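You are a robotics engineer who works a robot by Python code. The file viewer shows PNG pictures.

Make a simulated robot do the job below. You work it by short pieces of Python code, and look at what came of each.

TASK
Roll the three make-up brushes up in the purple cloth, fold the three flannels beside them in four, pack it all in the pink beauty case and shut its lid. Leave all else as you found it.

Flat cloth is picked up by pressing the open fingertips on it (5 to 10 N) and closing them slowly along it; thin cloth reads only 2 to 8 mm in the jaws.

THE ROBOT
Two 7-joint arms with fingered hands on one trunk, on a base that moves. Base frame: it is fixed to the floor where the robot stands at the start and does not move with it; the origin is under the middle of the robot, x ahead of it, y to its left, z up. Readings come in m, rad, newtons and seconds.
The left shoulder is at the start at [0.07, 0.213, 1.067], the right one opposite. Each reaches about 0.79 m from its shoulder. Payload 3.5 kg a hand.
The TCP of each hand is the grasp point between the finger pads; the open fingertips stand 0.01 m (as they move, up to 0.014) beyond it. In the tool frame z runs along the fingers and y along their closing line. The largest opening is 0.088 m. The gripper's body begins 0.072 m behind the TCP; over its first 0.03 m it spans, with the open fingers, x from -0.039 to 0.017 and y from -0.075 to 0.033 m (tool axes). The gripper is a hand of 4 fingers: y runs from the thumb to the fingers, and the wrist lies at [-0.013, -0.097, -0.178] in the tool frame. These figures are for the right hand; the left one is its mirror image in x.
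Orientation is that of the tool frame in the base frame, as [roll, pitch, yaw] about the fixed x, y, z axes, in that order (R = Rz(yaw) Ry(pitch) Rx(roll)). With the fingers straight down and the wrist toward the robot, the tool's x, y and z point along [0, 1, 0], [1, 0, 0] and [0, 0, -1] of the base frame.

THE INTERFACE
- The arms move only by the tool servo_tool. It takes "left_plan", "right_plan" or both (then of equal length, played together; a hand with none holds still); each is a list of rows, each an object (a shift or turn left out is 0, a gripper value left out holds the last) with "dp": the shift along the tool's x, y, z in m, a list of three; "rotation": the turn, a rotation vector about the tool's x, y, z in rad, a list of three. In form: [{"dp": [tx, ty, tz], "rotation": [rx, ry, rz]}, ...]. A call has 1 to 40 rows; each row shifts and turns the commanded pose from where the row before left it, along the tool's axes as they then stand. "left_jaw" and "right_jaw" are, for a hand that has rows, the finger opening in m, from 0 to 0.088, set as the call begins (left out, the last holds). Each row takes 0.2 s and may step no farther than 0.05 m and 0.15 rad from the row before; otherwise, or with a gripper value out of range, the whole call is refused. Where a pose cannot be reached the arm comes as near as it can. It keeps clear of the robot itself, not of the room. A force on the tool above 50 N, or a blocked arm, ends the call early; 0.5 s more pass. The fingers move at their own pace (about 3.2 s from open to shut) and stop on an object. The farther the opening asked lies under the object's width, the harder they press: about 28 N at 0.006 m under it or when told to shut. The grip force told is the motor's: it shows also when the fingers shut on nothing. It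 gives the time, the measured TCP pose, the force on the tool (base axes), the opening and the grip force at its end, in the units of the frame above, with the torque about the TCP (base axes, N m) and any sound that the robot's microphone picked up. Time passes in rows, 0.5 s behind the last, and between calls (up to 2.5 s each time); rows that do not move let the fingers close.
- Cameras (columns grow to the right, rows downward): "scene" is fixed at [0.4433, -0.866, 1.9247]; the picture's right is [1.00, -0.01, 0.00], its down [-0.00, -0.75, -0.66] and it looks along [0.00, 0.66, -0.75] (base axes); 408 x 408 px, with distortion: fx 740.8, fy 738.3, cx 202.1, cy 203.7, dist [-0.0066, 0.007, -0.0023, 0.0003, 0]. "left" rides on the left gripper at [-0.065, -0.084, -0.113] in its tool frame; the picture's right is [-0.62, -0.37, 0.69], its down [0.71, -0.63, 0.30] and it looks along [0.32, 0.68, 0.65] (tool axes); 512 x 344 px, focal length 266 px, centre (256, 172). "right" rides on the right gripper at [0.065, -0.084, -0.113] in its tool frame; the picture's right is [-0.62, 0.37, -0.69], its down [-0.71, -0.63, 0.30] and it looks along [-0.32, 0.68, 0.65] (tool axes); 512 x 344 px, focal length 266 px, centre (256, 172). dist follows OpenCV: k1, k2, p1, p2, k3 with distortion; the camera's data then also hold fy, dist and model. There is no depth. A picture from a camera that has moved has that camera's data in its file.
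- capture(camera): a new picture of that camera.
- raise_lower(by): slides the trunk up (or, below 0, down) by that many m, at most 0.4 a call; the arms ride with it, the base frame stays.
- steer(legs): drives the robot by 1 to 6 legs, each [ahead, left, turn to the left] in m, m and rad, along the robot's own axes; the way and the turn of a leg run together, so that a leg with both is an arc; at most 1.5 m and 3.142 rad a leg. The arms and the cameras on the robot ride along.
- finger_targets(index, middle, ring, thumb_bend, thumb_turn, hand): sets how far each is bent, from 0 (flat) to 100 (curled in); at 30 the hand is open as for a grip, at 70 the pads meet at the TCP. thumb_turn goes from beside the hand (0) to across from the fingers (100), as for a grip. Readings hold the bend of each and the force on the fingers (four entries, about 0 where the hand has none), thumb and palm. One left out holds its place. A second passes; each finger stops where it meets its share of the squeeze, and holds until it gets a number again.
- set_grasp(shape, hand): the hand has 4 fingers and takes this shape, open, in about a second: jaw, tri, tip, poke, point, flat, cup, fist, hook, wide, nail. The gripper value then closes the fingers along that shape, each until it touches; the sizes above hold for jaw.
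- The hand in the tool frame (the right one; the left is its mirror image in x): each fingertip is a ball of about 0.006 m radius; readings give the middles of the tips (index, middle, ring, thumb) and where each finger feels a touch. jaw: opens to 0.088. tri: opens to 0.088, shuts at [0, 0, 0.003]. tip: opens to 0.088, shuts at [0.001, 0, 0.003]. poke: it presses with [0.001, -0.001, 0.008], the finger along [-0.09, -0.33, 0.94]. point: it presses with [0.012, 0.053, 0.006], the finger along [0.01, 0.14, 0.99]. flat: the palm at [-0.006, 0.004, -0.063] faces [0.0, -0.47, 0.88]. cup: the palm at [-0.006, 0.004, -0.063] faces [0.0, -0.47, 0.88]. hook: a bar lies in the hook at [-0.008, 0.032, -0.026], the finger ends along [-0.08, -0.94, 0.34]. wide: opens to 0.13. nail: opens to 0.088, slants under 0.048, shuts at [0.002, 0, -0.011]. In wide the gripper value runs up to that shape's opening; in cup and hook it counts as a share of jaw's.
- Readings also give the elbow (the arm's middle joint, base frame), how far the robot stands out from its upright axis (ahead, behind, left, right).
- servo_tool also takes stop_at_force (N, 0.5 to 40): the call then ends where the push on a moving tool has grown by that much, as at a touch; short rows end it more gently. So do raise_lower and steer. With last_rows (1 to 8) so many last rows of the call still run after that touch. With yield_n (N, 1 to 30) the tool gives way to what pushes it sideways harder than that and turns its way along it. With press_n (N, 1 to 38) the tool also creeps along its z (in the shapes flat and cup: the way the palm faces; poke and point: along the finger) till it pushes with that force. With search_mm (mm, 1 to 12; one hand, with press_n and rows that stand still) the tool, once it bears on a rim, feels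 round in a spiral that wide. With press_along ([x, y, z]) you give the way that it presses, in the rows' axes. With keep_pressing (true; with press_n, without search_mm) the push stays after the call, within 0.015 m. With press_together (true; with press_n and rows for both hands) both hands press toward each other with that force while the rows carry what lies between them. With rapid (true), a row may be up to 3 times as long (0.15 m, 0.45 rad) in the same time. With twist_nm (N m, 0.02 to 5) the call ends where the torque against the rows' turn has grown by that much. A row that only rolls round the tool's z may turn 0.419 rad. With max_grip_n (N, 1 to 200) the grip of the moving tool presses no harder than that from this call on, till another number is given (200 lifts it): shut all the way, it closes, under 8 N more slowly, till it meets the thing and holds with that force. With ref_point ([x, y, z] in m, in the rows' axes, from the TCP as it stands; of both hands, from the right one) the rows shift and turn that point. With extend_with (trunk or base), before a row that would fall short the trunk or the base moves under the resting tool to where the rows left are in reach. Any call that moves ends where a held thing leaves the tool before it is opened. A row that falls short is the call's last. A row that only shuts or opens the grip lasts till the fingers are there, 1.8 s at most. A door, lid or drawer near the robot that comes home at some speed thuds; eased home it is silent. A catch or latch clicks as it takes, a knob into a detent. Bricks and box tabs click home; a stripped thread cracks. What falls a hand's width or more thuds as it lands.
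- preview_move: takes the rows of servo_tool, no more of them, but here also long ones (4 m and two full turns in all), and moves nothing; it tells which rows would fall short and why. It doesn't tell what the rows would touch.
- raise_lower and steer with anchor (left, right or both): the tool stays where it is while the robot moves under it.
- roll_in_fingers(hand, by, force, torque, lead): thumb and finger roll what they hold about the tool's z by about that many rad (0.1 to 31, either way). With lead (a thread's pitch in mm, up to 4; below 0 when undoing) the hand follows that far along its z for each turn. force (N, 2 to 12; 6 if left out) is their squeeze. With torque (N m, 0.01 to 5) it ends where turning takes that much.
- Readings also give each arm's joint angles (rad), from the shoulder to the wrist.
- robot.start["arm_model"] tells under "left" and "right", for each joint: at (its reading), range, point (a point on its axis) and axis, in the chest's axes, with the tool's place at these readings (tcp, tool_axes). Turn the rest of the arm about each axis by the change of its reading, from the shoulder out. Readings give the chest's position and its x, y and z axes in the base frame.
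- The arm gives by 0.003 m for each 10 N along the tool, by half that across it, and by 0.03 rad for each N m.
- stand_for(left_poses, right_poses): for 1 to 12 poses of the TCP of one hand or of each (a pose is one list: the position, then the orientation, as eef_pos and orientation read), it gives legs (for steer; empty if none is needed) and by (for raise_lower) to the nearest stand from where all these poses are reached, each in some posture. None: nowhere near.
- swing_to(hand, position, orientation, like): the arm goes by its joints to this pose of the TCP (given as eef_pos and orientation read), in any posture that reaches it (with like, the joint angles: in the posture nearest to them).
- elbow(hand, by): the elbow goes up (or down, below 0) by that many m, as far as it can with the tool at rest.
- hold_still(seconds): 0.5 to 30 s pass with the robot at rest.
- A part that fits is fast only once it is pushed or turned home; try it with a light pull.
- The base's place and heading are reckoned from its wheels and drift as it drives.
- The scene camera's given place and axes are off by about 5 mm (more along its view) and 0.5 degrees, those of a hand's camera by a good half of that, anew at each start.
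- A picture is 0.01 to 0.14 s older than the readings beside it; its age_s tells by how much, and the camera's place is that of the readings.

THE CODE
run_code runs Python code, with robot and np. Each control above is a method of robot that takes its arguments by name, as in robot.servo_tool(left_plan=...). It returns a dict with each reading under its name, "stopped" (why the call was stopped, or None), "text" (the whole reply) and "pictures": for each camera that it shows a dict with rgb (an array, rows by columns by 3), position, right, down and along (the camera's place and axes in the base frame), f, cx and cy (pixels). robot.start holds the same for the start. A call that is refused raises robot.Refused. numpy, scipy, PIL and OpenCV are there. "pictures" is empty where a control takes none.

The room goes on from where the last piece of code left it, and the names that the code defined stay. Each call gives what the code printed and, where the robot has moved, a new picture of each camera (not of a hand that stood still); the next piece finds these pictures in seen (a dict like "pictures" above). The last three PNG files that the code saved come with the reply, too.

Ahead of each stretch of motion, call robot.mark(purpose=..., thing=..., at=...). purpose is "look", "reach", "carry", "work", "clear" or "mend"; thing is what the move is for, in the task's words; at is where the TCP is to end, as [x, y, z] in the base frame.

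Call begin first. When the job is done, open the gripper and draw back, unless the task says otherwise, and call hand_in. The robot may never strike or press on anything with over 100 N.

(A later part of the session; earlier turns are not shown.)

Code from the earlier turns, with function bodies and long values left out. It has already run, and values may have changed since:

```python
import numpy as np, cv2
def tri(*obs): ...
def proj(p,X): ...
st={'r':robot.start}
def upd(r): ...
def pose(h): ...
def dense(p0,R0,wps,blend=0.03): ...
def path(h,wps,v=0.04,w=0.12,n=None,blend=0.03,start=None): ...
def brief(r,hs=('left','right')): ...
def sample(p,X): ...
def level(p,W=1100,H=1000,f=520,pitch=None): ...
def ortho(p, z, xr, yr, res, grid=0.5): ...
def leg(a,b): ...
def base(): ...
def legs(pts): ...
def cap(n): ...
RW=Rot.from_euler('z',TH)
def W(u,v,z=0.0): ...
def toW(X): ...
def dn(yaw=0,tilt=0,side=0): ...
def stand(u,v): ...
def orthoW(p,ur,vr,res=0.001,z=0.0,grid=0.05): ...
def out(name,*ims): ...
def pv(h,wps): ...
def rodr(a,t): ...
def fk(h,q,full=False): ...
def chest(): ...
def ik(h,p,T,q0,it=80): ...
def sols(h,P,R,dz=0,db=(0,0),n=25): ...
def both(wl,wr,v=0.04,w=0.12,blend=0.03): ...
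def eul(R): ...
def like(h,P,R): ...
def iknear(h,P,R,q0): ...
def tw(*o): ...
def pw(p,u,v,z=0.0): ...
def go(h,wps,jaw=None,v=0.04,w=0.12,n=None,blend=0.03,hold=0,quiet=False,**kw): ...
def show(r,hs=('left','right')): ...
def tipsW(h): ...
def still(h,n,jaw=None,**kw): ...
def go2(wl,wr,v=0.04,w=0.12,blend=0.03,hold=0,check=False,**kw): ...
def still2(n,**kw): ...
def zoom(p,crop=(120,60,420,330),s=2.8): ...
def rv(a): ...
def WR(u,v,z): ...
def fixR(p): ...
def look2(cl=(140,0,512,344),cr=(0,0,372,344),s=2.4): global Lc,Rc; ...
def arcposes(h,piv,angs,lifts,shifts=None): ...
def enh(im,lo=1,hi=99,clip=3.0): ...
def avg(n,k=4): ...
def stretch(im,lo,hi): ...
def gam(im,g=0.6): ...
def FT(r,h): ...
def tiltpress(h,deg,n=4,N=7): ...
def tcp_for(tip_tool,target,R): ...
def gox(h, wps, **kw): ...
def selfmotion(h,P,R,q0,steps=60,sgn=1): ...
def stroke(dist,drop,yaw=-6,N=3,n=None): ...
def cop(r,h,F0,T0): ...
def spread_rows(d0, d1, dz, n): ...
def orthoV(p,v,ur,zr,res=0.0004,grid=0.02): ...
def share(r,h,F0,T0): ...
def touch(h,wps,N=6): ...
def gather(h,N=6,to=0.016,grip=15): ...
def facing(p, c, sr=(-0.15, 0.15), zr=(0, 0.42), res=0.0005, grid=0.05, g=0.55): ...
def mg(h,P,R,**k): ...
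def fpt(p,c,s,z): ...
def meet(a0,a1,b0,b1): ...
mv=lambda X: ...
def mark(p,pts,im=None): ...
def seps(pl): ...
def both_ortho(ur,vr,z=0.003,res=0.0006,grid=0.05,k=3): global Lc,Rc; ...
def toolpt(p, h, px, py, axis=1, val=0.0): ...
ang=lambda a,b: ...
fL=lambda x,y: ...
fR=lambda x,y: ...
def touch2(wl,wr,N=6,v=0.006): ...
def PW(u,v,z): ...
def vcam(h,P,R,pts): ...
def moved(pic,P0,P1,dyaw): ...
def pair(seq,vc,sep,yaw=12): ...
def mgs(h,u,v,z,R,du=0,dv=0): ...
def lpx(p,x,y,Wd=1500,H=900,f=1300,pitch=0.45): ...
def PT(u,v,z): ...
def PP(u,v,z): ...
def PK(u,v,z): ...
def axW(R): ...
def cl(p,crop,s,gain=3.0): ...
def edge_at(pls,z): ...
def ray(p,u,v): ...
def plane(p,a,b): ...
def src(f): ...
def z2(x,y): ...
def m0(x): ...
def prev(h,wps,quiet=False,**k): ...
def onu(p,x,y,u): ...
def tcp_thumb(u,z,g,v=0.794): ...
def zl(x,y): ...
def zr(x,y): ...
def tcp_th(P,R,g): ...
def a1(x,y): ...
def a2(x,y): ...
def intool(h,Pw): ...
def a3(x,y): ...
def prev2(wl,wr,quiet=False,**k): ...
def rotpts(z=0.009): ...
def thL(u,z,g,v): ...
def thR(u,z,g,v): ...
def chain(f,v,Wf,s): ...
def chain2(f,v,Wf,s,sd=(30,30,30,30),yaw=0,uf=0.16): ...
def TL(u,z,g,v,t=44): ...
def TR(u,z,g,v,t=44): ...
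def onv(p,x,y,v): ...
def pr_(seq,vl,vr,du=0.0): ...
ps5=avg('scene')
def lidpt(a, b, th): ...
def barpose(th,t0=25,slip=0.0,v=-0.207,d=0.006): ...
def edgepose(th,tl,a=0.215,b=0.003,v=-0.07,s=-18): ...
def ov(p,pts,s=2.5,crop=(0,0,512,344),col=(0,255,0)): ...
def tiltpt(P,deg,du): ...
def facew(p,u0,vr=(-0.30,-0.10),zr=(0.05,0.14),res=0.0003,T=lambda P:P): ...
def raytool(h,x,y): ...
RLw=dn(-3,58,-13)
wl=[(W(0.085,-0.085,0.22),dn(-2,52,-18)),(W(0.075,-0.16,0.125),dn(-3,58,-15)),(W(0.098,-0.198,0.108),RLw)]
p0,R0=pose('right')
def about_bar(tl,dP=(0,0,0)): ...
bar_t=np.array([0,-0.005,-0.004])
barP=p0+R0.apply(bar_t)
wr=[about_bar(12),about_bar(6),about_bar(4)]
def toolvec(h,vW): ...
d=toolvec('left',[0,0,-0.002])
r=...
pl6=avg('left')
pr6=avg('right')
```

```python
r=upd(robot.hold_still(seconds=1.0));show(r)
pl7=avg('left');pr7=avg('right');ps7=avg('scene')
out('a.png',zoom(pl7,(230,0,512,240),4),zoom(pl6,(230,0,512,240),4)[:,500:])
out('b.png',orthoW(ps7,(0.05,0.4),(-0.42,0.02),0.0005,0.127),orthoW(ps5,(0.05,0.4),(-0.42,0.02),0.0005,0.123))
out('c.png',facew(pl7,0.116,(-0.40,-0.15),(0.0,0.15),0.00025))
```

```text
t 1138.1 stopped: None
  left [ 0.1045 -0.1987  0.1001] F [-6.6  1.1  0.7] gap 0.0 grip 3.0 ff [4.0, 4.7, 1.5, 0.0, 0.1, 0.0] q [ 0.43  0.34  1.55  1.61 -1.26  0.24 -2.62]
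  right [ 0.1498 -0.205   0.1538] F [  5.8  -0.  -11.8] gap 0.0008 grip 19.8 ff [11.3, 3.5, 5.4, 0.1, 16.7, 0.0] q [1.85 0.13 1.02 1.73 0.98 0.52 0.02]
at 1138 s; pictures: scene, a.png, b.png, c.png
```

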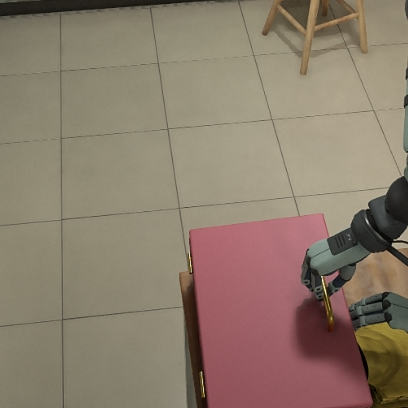

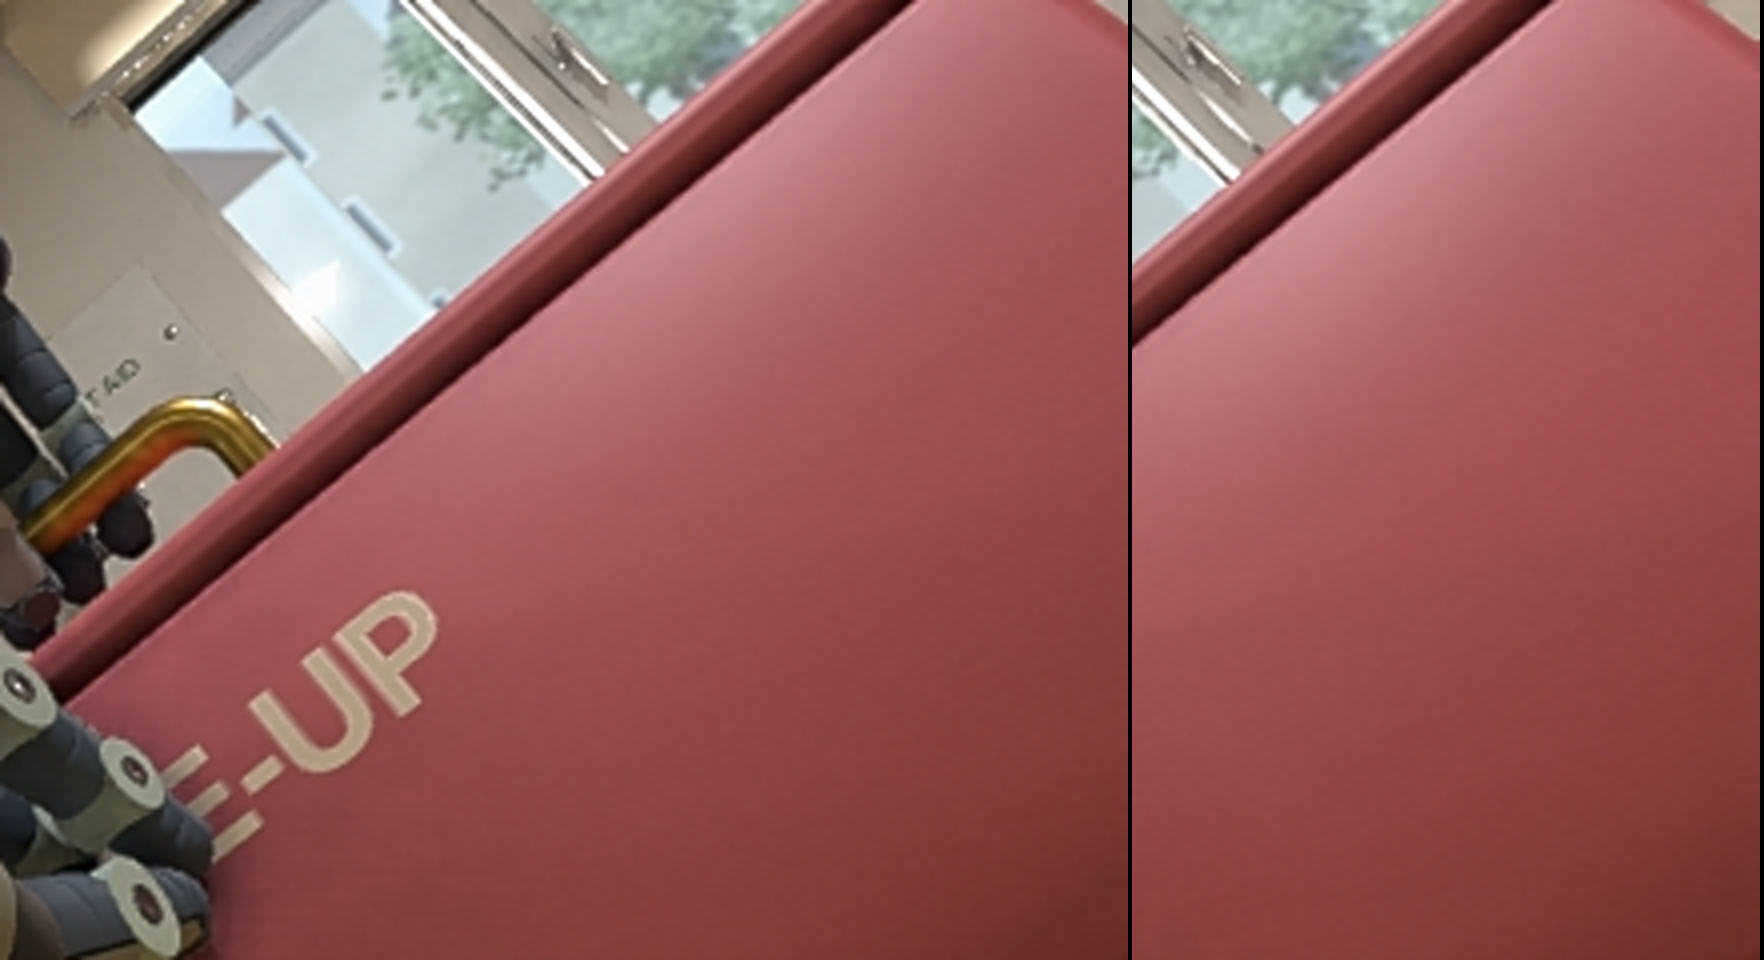

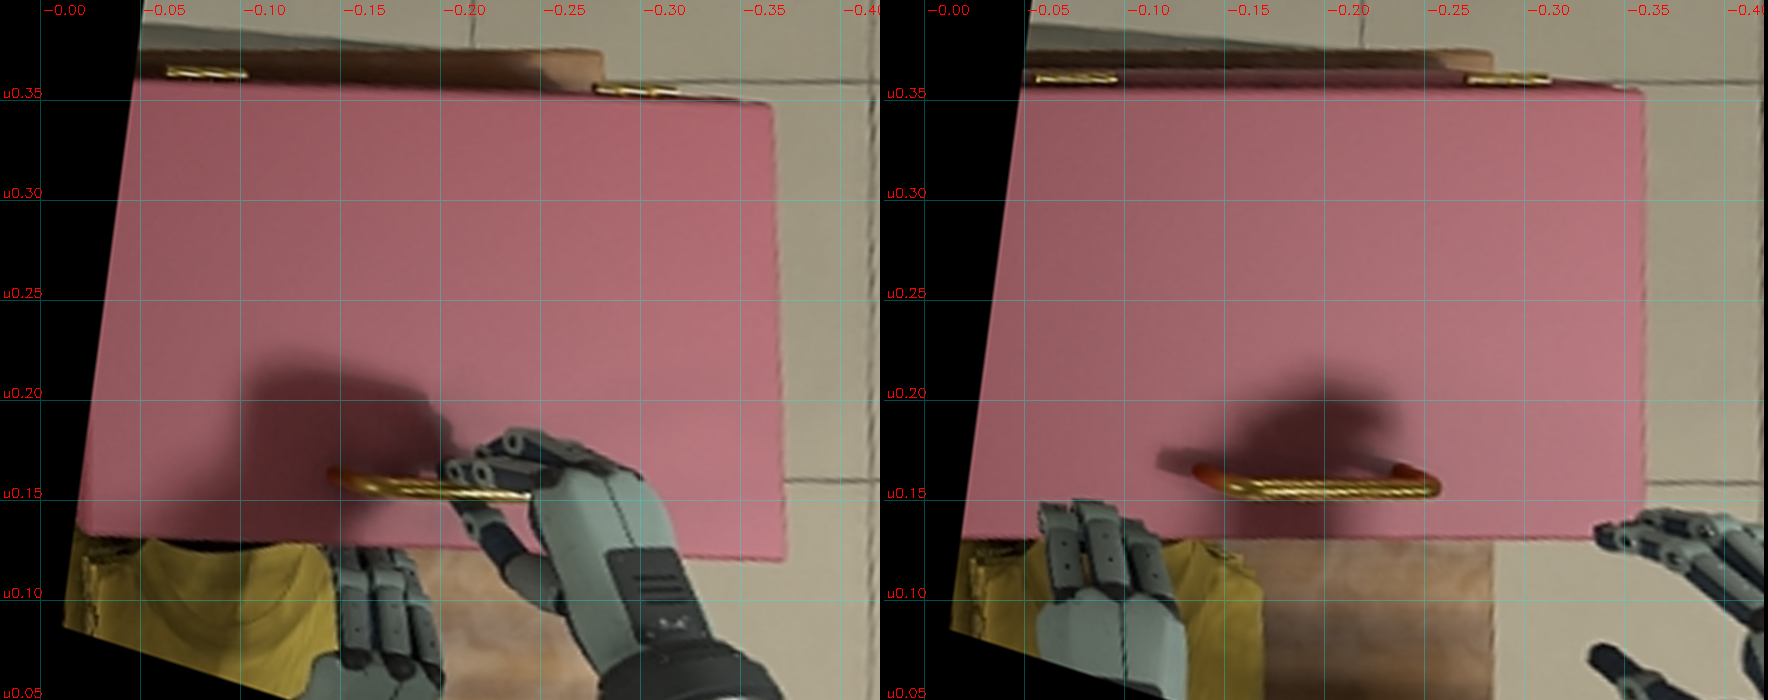

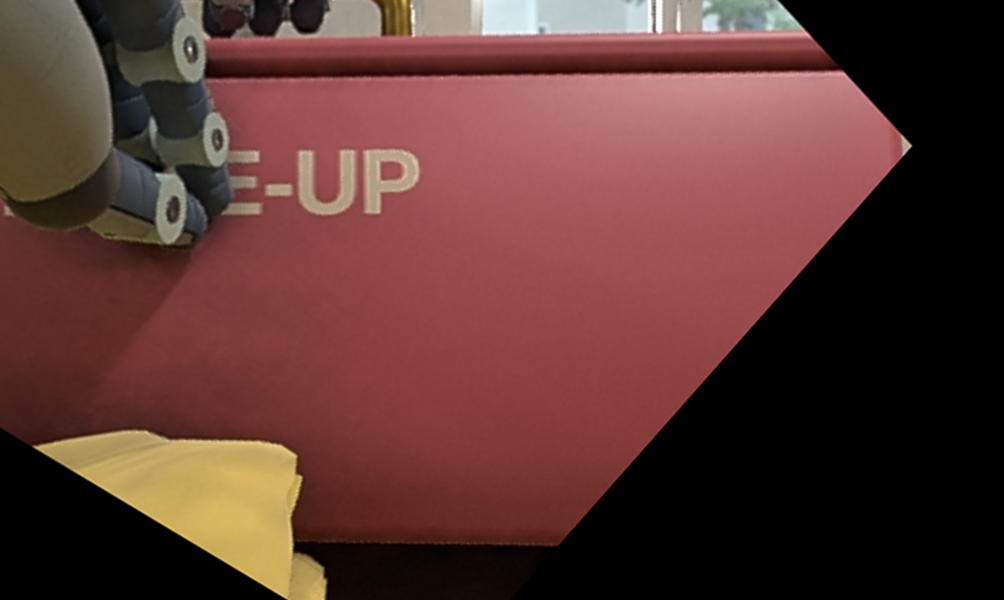

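```python
robot.mark(purpose='mend',thing='pink beauty case',at=list(W(0.085,-0.205,0.118)))
pR,RRt=pose('right')
r=upd(robot.servo_tool(left_plan=path('left',[(W(0.088,-0.2,0.103),RLw),(W(0.082,-0.203,0.115),RLw)],n=8,blend=0.005),right_plan=path('right',[(pR+RW.apply([0.0,0.004,-0.0125]),RRt)],n=8),left_jaw=0.04,max_grip_n=22));show(r)
r=upd(robot.finger_targets(index=100,middle=100,ring=100,thumb_bend=52,hand='left'));show(r)
print(r['left_fingertips'],r['left_bend'])
pl7=avg('left');pr7=avg('right');ps7=avg('scene')
out('a.png',zoom(pl7,(0,0,512,344),1.9),zoom(pr7,(0,0,512,344),1.9))
print(tipsW('left'))
```

```text
t 1140.8 stopped: None
  left [ 0.0845 -0.2027  0.1143] F [-0.1  0.6 -2.1] gap 0.0402 grip 0.0 ff [0.1, 0.0, 0.0, 0.0, 0.0, 0.1] q [ 0.37  0.35  1.59  1.71 -1.26  0.21 -2.73]
  right [ 0.1458 -0.2006  0.1473] F [-4.1 -1.6 -3.2] gap 0.0 grip 22.3 ff [11.4, 2.1, 3.4, 0.1, 20.6, 0.0] q [1.84 0.11 1.02 1.72 0.97 0.52 0.03]
t 1142.1 stopped: None
  left [ 0.0845 -0.2026  0.1143] F [-0.   0.7 -2. ] gap 0.0067 grip 0.0 ff [0.1, 0.0, 0.0, 0.0, 0.0, 0.1] q [ 0.37  0.35  1.59  1.71 -1.26  0.21 -2.73]
  right [ 0.1458 -0.2006  0.1473] F [-4.  -1.7 -3.4] gap 0.0 grip 21.9 ff [11.2, 2.5, 2.9, 0.1, 19.7, 0.1] q [1.84 0.11 1.02 1.72 0.98 0.52 0.03]
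[[-0.0044, -0.0088, -0.0102], [0.0079, -0.0062, -0.0122], [0.021, -0.0064, -0.0154], [0.0003, -0.0271, 0.002]] [79.0, 80.0, 79.0, 55.0, 100.0]
[[ 0.0705 -0.2039  0.1126]
 [ 0.0731 -0.1916  0.1144]
 [ 0.0735 -0.1781  0.1143]
 [ 0.0719 -0.2022  0.0902]]
at 1142 s; pictures: scene, right, left, a.png
```

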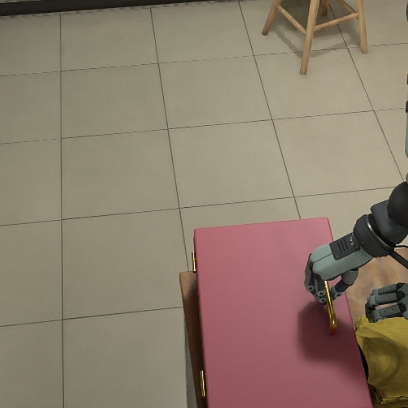

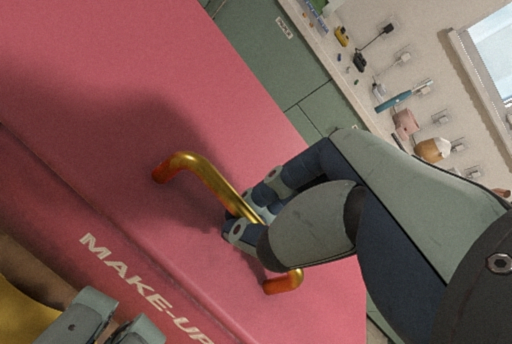

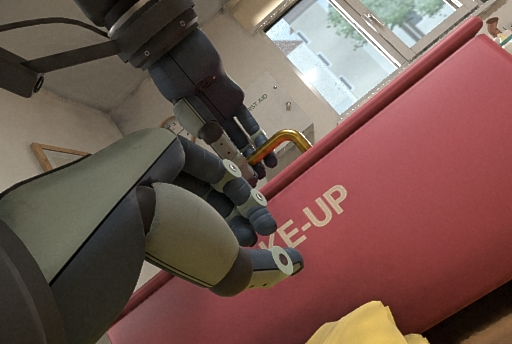

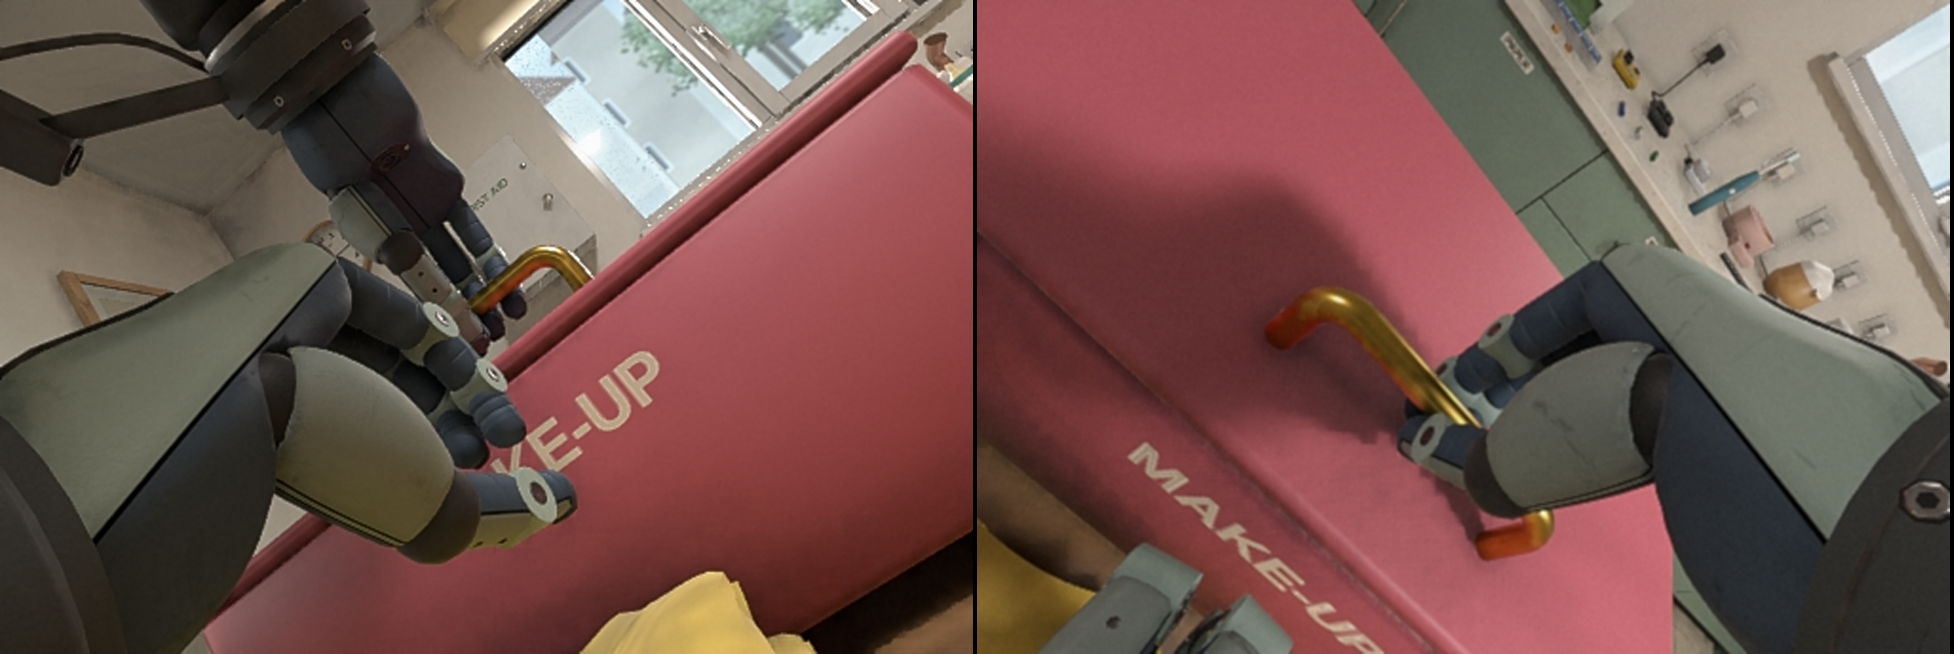

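```python
r=upd(robot.hold_still(seconds=0.5));show(r)
print(r['left_fingertips'],r['left_bend']);print(tipsW('left'))
pl7=avg('left');pr7=avg('right');ps7=avg('scene')
out('b.png',orthoW(ps7,(0.05,0.4),(-0.42,0.02),0.0005,0.123),zoom(pl7,(150,0,512,344),2))
def Tyaw(P,u0=0.112,k=0.047): return (P[0]+k*(P[1]+0.2),P[1],P[2])
out('c.png',facew(pl7,0.114,(-0.40,-0.15),(-0.01,0.15),0.00025,T=Tyaw))
```

```text
t 1142.6 stopped: None
  left [ 0.0844 -0.2027  0.1143] F [-0.   0.7 -2. ] gap 0.0092 grip 0.1 ff [0.1, 0.0, 0.1, 0.0, 0.0, 0.1] q [ 0.37  0.35  1.59  1.71 -1.26  0.21 -2.73]
  right [ 0.1458 -0.2006  0.1473] F [-4.  -1.4 -3.3] gap 0.0 grip 21.6 ff [11.2, 2.5, 2.7, 0.0, 19.6, 0.0] q [1.84 0.11 1.02 1.72 0.98 0.52 0.03]
[[-0.0028, -0.0145, -0.0176], [0.0077, -0.0165, -0.0284], [0.0201, -0.0173, -0.0292], [0.0003, -0.0271, 0.002]] [83.0, 88.0, 87.0, 42.0, 100.0]
[[ 0.0617 -0.2003  0.1114]
 [ 0.0543 -0.1873  0.114 ]
 [ 0.0562 -0.1751  0.1122]
 [ 0.0718 -0.2022  0.0902]]
at 1143 s; pictures: scene, b.png, c.png
```

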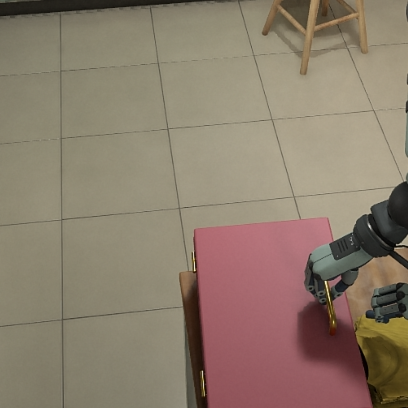

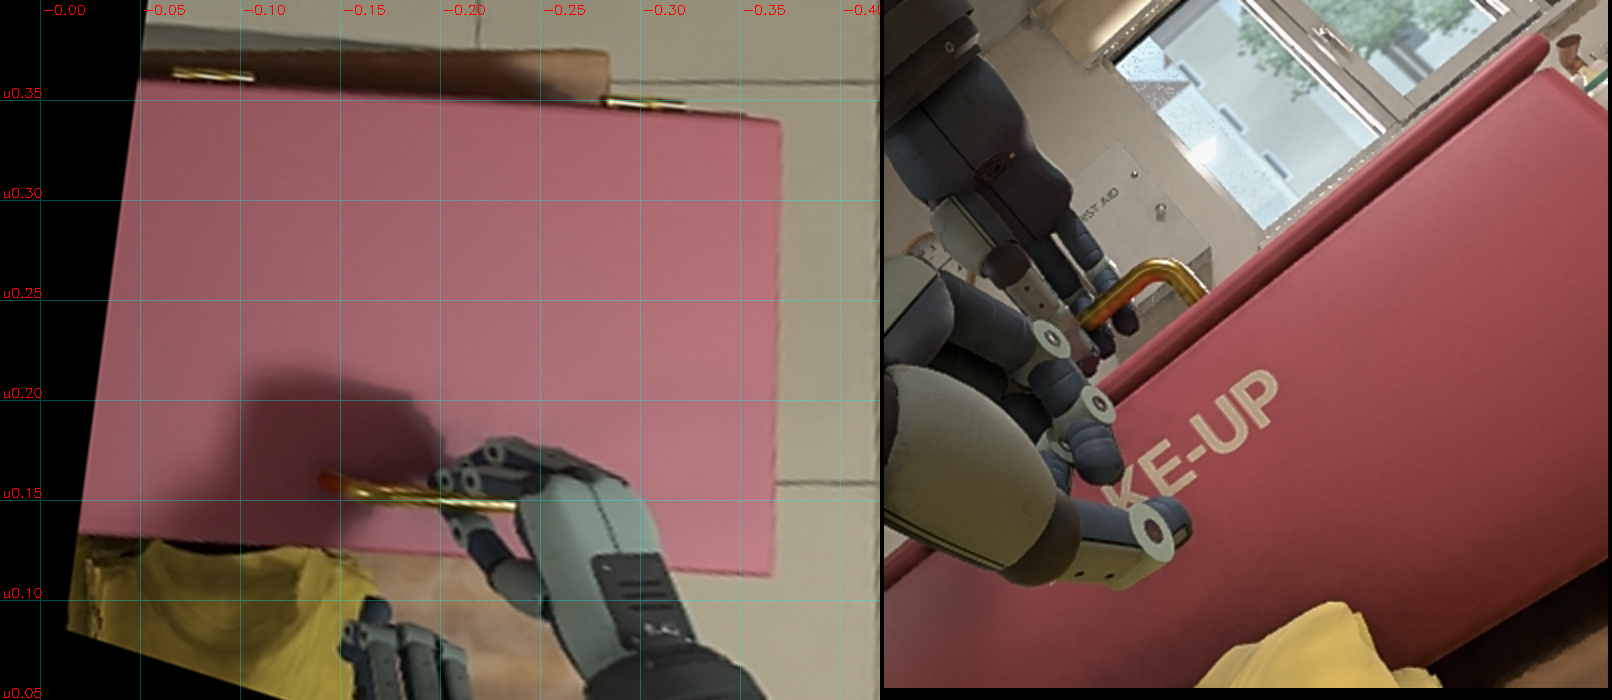

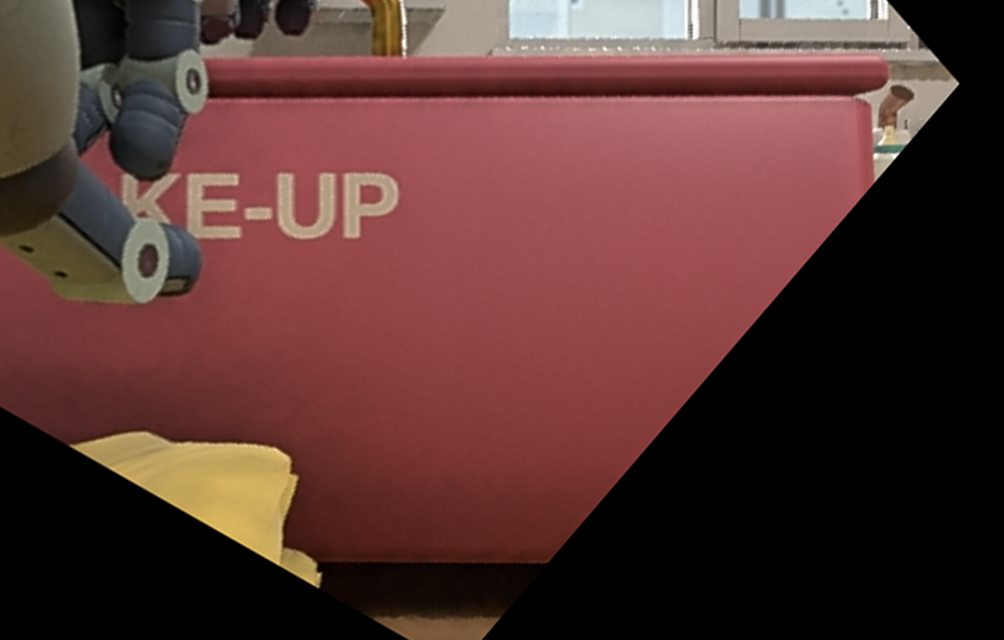

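```python
pR,RRt=pose('right')
th_t=np.array(st['r']['left_fingertips'][3])
RLw=dn(-3,60,-12)
def thumbL(u,v,z,R=RLw): return (W(u,v,z)-R.apply(th_t),R)
wl=[thumbL(0.098,-0.2,0.106)]
robot.mark(purpose='reach',thing='pink beauty case',at=list(thumbL(0.11,-0.2,0.106)[0]))
a=dict(left_plan=path('left',wl,n=7),right_plan=path('right',[(pR+RW.apply([-0.003,0.0,-0.0065]),RRt)],n=7))
print(robot.preview_move(**a)['text'][:100])
r=upd(robot.servo_tool(**a));show(r)
r=go('left',[thumbL(0.122,-0.2,0.106)],v=0.004,stop_at_force=2.5);show(r,['right'])
print(r['left_fingertips'],r['left_bend'],r.get('left_touch'));print(tipsW('left'))
pl7=avg('left');pr7=avg('right');ps7=avg('scene')
out('a.png',zoom(pl7,(100,0,512,344),2.3),zoom(pr7,(0,60,400,344),2.3))
out('c.png',facew(pl7,0.116,(-0.40,-0.15),(-0.01,0.15),0.00025,T=Tyaw))
```

```text
every row is in reach
left fingertips at the last pose, as now bent (base frame): [[0.706, -0.219, 0
t 1144.5 stopped: None
  left [ 0.1098 -0.2011  0.1303] F [ 0.   0.9 -2.1] gap 0.0286 grip 0.0 ff [0.1, 0.0, 0.0, 0.0, 0.0, 0.0] q [ 0.43  0.34  1.61  1.68 -1.24  0.22 -2.71]
  right [ 0.1423 -0.1994  0.1408] F [-5.5 -0.3 -2.2] gap 0.0005 grip 21.7 ff [11.5, 3.5, 1.4, 0.0, 20.5, 0.0] q [1.82 0.1  1.01 1.72 0.97 0.54 0.04]
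t 1145.9 stopped: stopped in row 5 (left hand): the force on the tool changed by as much as was asked; the commanded pose now lies on the row's line, as far along as the tool got
  left [ 0.1177 -0.2007  0.1305] F [-1.2  1.2 -1.7] gap 0.0405 grip 0.2 ff [0.1, 0.1, 0.1, 0.0, 1.0, 0.1] q [ 0.44  0.34  1.62  1.67 -1.23  0.24 -2.7 ]
t 1145.9 stopped: stopped in row 5 (left hand): the force on the tool changed by as much as was asked; the commanded pose now lies on the row's line, as far along as the tool got
  right [ 0.1441 -0.1996  0.1404] F [ 1.  -0.6 -6.7] gap 0.0 grip 22.2 ff [14.4, 4.6, 1.6, 0.0, 19.0, 0.1] q [1.83 0.1  1.01 1.73 0.98 0.54 0.04]
[[-0.0036, -0.0052, -0.0491], [0.0077, -0.006, -0.0475], [0.0211, -0.0083, -0.0534], [0.0024, -0.0258, 0.0022]] [100.0, 100.0, 100.0, 43.0, 100.0] [None, None, None, [0.006, -0.0268, 0.0081]]
[[ 0.0733 -0.1915  0.1504]
 [ 0.0769 -0.181   0.1477]
 [ 0.074  -0.1665  0.1472]
 [ 0.1072 -0.1982  0.1068]]
at 1146 s; pictures: scene, right, left, a.png, c.png
```

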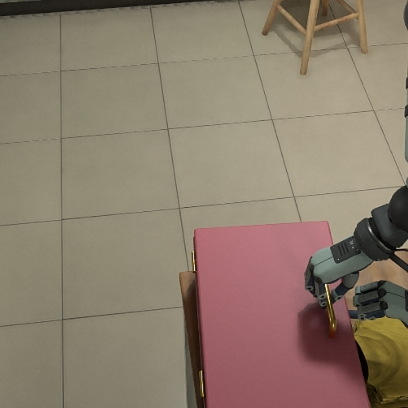

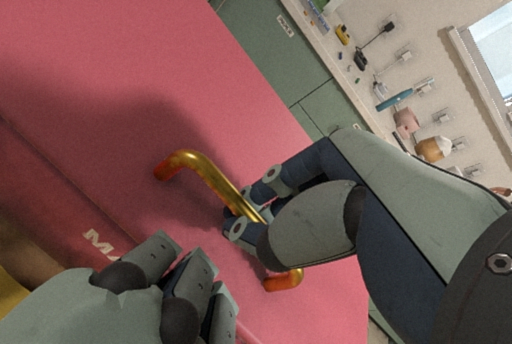

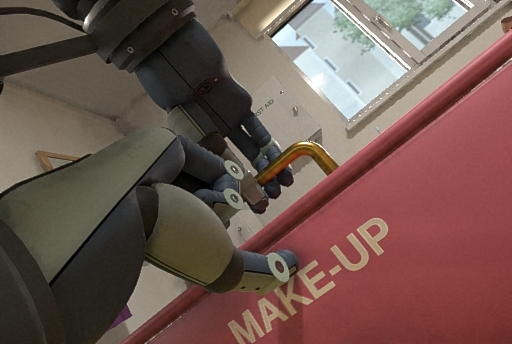

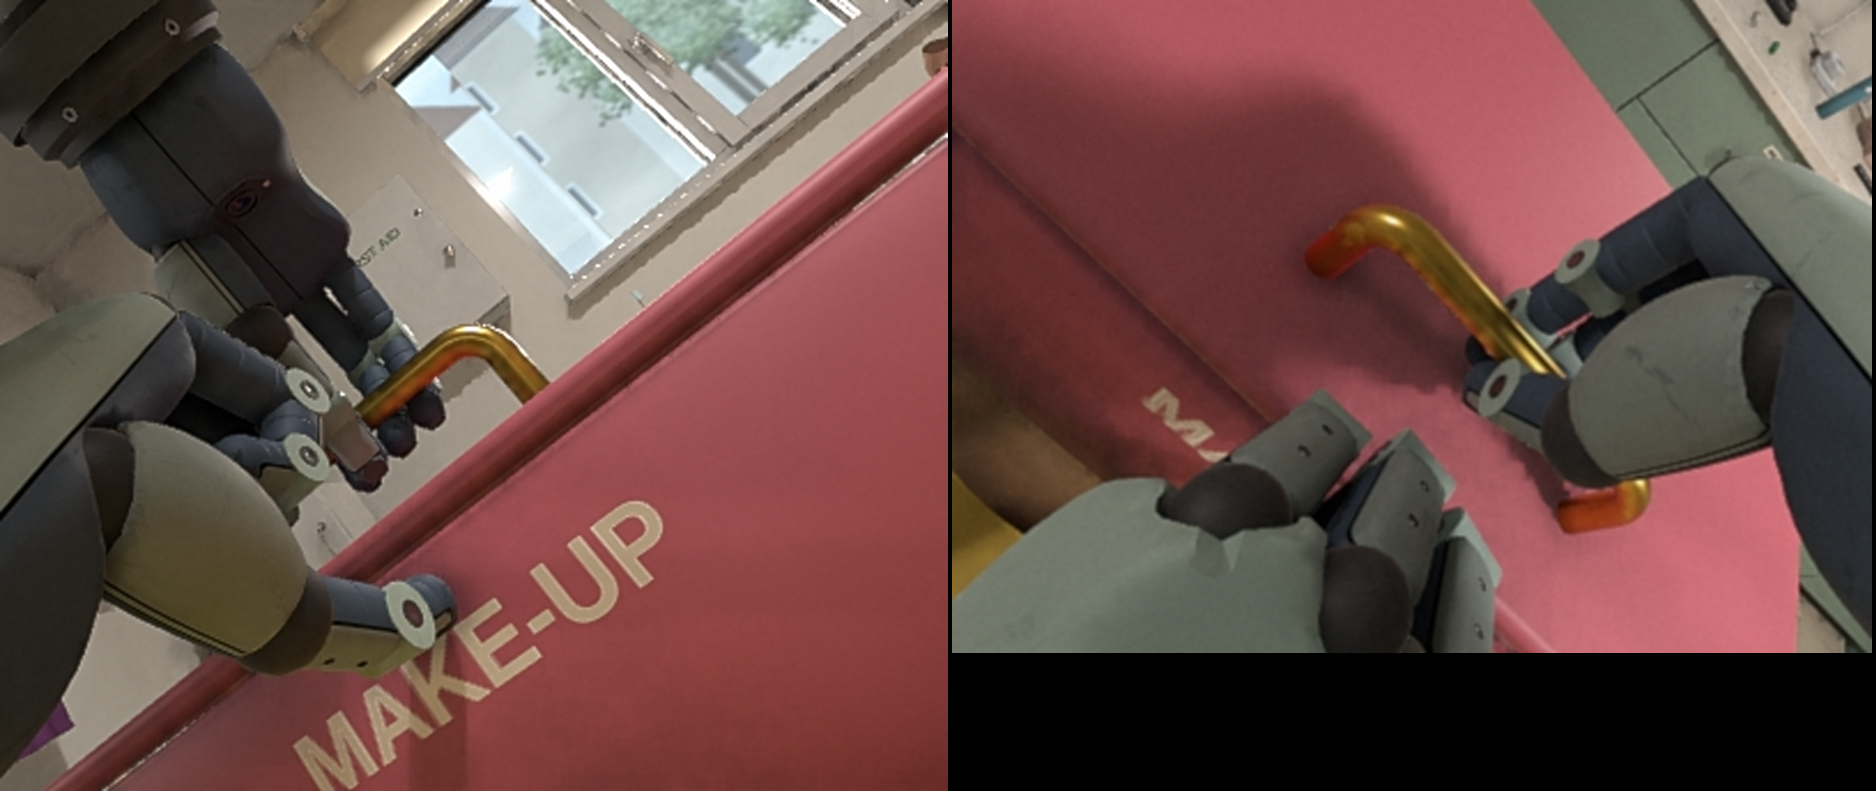

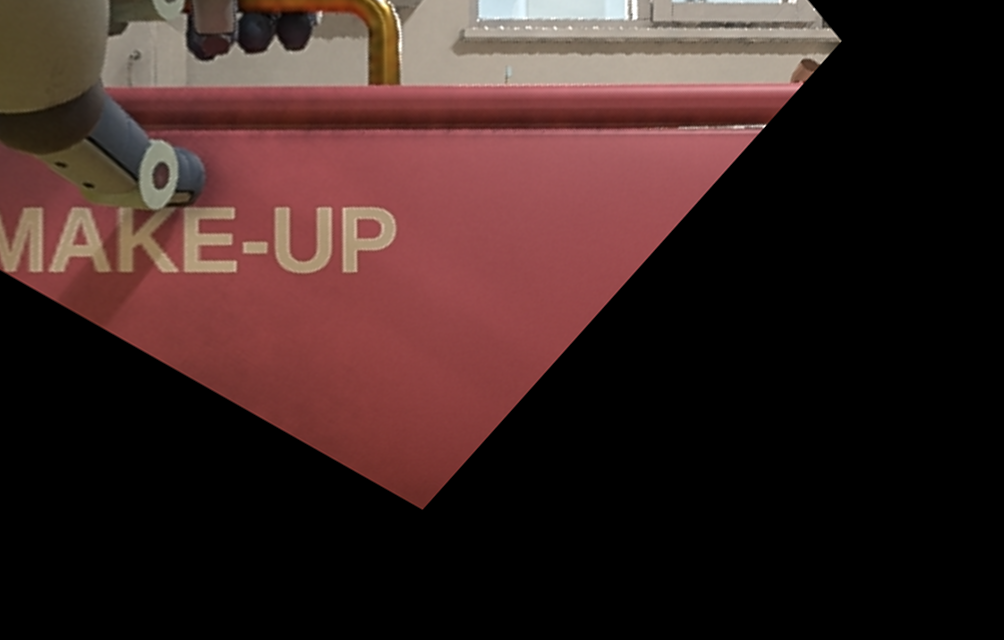

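```python
robot.mark(purpose='work',thing='pink beauty case',at=list(pose('left')[0]))
r=upd(robot.servo_tool(left_plan=[{'dp':[0,0,0]}]*4,press_n=15,press_along=toolvec('left',[0.85,0,-0.53]).tolist(),keep_pressing=True));show(r)
print(tipsW('left')[3],r.get('left_touch'),r['left_fingertips'][3])
pl7=avg('left')
out('a.png',zoom(pl7,(100,0,512,344),2.3))
```

```text
t 1147.2 stopped: None
  left [ 0.1232 -0.2009  0.1253] F [-8.8  1.1  0.3] gap 0.0418 grip 4.9 ff [0.0, 0.1, 0.0, 0.0, 8.9, 0.0] q [ 0.45  0.33  1.62  1.64 -1.22  0.25 -2.67]
  right [ 0.1464 -0.1998  0.1392] F [  7.3  -0.4 -11.3] gap 0.0 grip 22.2 ff [17.4, 6.3, 1.8, 0.1, 17.7, 0.1] q [1.82 0.1  1.01 1.72 0.97 0.54 0.04]
[ 0.1108 -0.1982  0.0981] [None, None, None, [0.0067, -0.0305, 0.0086]] [0.0026, -0.0298, 0.0026]
at 1147 s; pictures: scene, left, a.png
```

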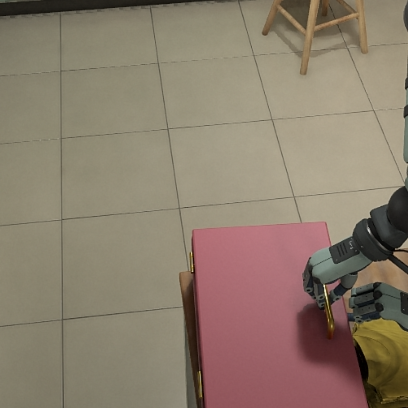

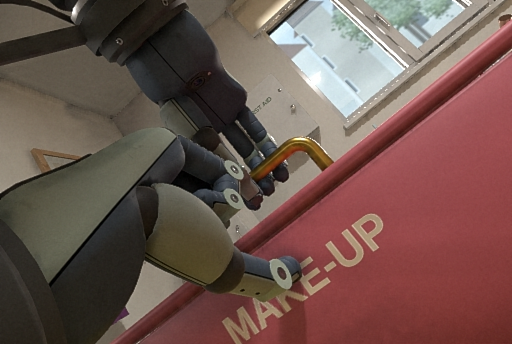

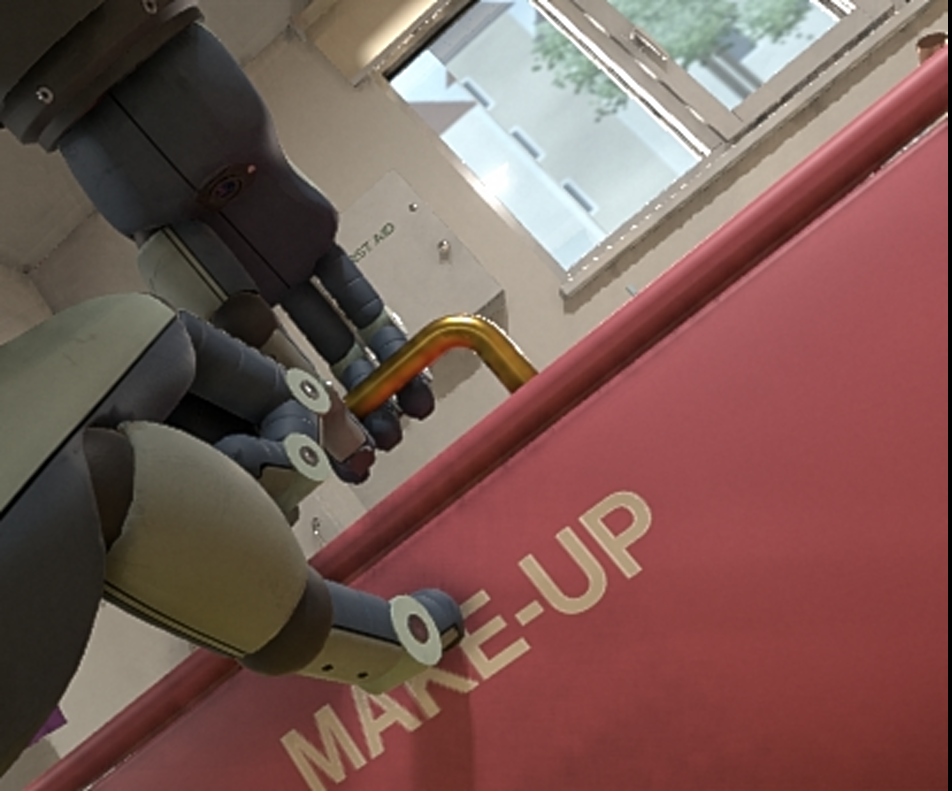

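```python
r=upd(robot.hold_still(seconds=0.5));show(r)
print(tipsW('left')[3],r.get('left_touch'),r['left_fingertips'][3],r.get('left_still pressing with'))
pl7=avg('left');ps7=avg('scene')
p0,R0=pose('left')
tip=p0+R0.apply(r['left_fingertips'][3]);print(proj(pl7,tip))
out('a.png',zoom(pl7,(215,225,325,315),8),orthoW(ps7,(0.05,0.4),(-0.42,0.02),0.0005,0.123))
print(toolvec('left',[1,-0.047,0]))
```

```text
t 1147.8 stopped: None
  left [ 0.1246 -0.2016  0.1237] F [-10.5   1.2   1.6] gap 0.0416 grip 5.5 ff [0.1, 0.1, 0.1, 0.0, 10.7, 0.0] q [ 0.45  0.33  1.62  1.63 -1.21  0.25 -2.66]
  right [ 0.1468 -0.2005  0.1386] F [  9.7  -0.5 -13.5] gap 0.0 grip 22.0 ff [17.5, 7.0, 2.2, 0.0, 17.0, 0.1] q [1.82 0.1  1.   1.71 0.97 0.54 0.04]
[ 0.1122 -0.1989  0.0965] [None, None, None, [0.0073, -0.0305, 0.0085]] [0.0026, -0.0298, 0.0026] 15
[291.3342 267.6026]
[0.1908 0.5097 0.8402]
at 1148 s; pictures: scene, a.png
```

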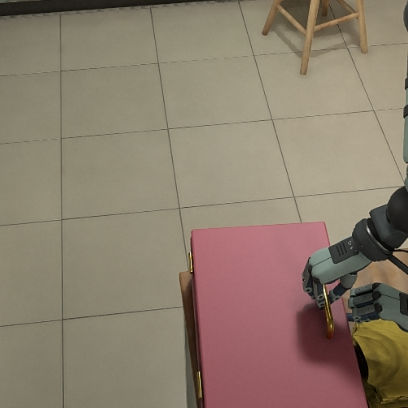

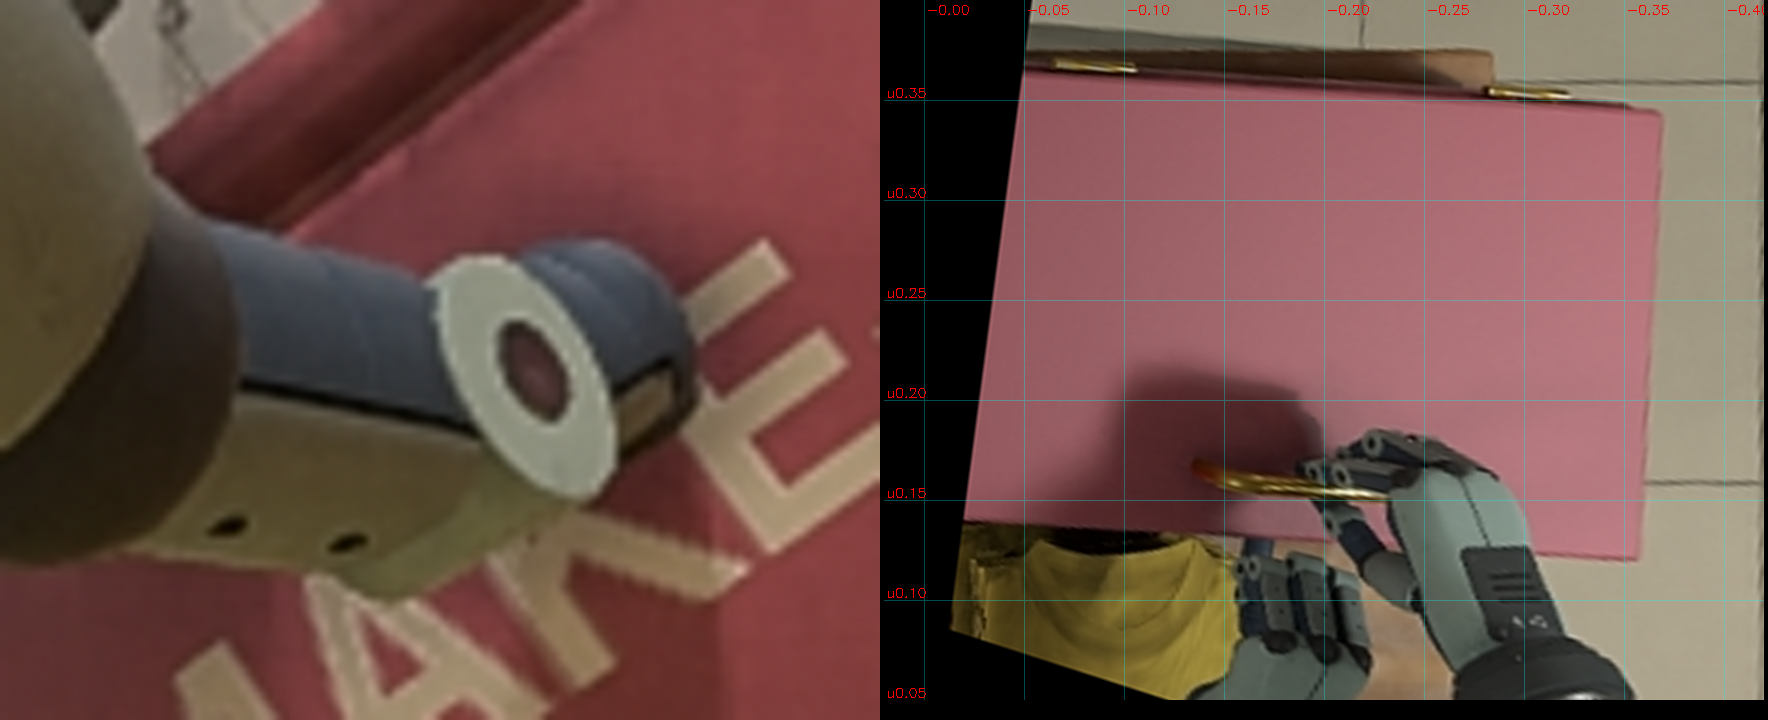

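```python
r=upd(robot.hold_still(seconds=1.2));show(r)
print(tipsW('left')[3],r.get('left_touch'),r['left_fingertips'][3],r.get('left_still pressing with'),r.get('sound'))
print(r["left joints allow a turn about the tool's z of"],r["right joints allow a turn about the tool's z of"])
pl7=avg('left');ps7=avg('scene')
out('a.png',zoom(pl7,(100,0,512,344),2.3),orthoW(ps7,(0.05,0.4),(-0.42,0.02),0.0005,0.123))
```

```text
t 1149.0 stopped: None
  left [ 0.1285 -0.202   0.1209] F [-12.5   1.8   2.1] gap 0.0424 grip 6.0 ff [0.0, 0.1, 0.0, 0.0, 12.5, 0.1] q [ 0.46  0.33  1.62  1.61 -1.2   0.25 -2.64]
  right [ 0.1478 -0.2007  0.1381] F [ 12.5  -1.  -15. ] gap 0.0 grip 21.9 ff [20.6, 4.6, 2.6, 0.0, 18.8, 0.0] q [1.82 0.1  1.   1.71 0.97 0.54 0.04]
[ 0.115  -0.1992  0.0935] [None, None, None, [0.0074, -0.0324, 0.0089]] [0.0025, -0.0305, 0.0018] 15 None
Traceback (most recent call last):
  File "code394", line 3, in <module>
    print(r["left joints allow a turn about the tool's z of"],r["right joints allow a turn about the tool's z of"])
          ~^^^^^^^^^^^^^^^^^^^^^^^^^^^^^^^^^^^^^^^^^^^^^^^^^^
KeyError: "left joints allow a turn about the tool's z of"
at 1149 s; pictures: scene, left
```

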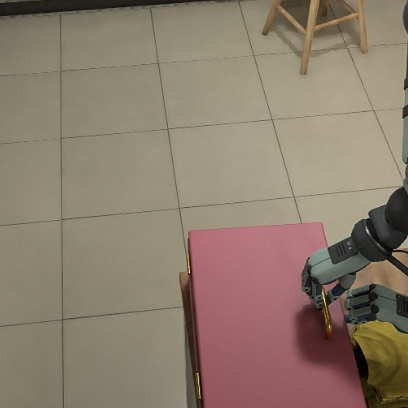

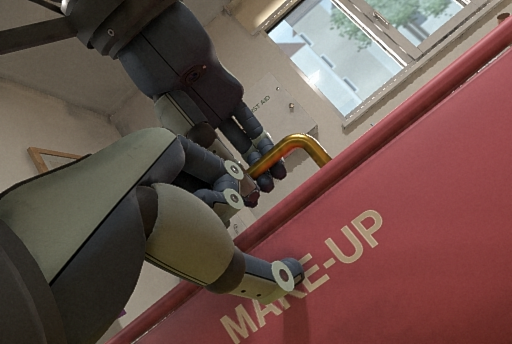

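```python
pR,RRt=pose('right')
RLb=dn(-35,28,-12)
wl=[(W(0.10,-0.195,0.128),dn(-3,60,-12)),(W(0.075,-0.12,0.155),dn(-10,52,-18)),(W(0.13,-0.06,0.19),dn(-22,40,-18))]
wl2=[(W(0.26,-0.10,0.175),dn(-33,30,-13)),(W(0.325,-0.15,0.155),RLb)]
prev('left',wl+wl2+[(W(0.335,-0.15,0.13),RLb)],v=0.03)
d=RRt.inv().apply(RW.apply([-0.008,0.0,-0.004]))
n=12
a=dict(left_plan=path('left',wl,n=n,blend=0.015),right_plan=[{'dp':[0,0,0]}]*2+[{'dp':(d/6).tolist()}]*6+[{'dp':[0,0,0]}]*4)
t=robot.preview_move(**a)['text'];print(t[:200])
if 'every row' in t:
    robot.mark(purpose='mend',thing='pink beauty case',at=list(wl2[-1][0]))
    r=upd(robot.servo_tool(**a,left_jaw=0.035));show(r)
    pl7=avg('left');pr7=avg('right');ps7=avg('scene')
    out('a.png',zoom(pl7,(0,0,512,344),1.9),orthoW(ps7,(0.05,0.4),(-0.42,0.02),0.0005,0.123))
    print(r['left_bend'])
```

```text
16 every row is in reach
every row is in reach
left fingertips at the last pose, as now bent (base frame): [[0.708, -0.382, 1.065], [0.703, -0.393, 1.062], [0.702, -0.407, 1.061], [0.698, -0.37, 1.011]]
right fingertips at th
t 1152.5 stopped: None
  left [ 0.1335 -0.0595  0.1891] F [ 0.1  0.4 -2. ] gap 0.0332 grip 0.0 ff [0.0, 0.0, 0.1, 0.0, 0.0, 0.1] q [ 0.94  1.16  1.58  2.05 -0.32  0.22 -1.78]
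  right [ 0.1361 -0.1985  0.1381] F [ 2.   0.5 -8.1] gap 0.0 grip 22.5 ff [19.5, 3.2, 0.9, 0.0, 22.0, 0.0] q [1.82 0.1  1.01 1.76 0.99 0.56 0.08]
[54.0, 54.0, 54.0, 54.0, 100.0]
at 1153 s; pictures: scene, right, left, a.png
```

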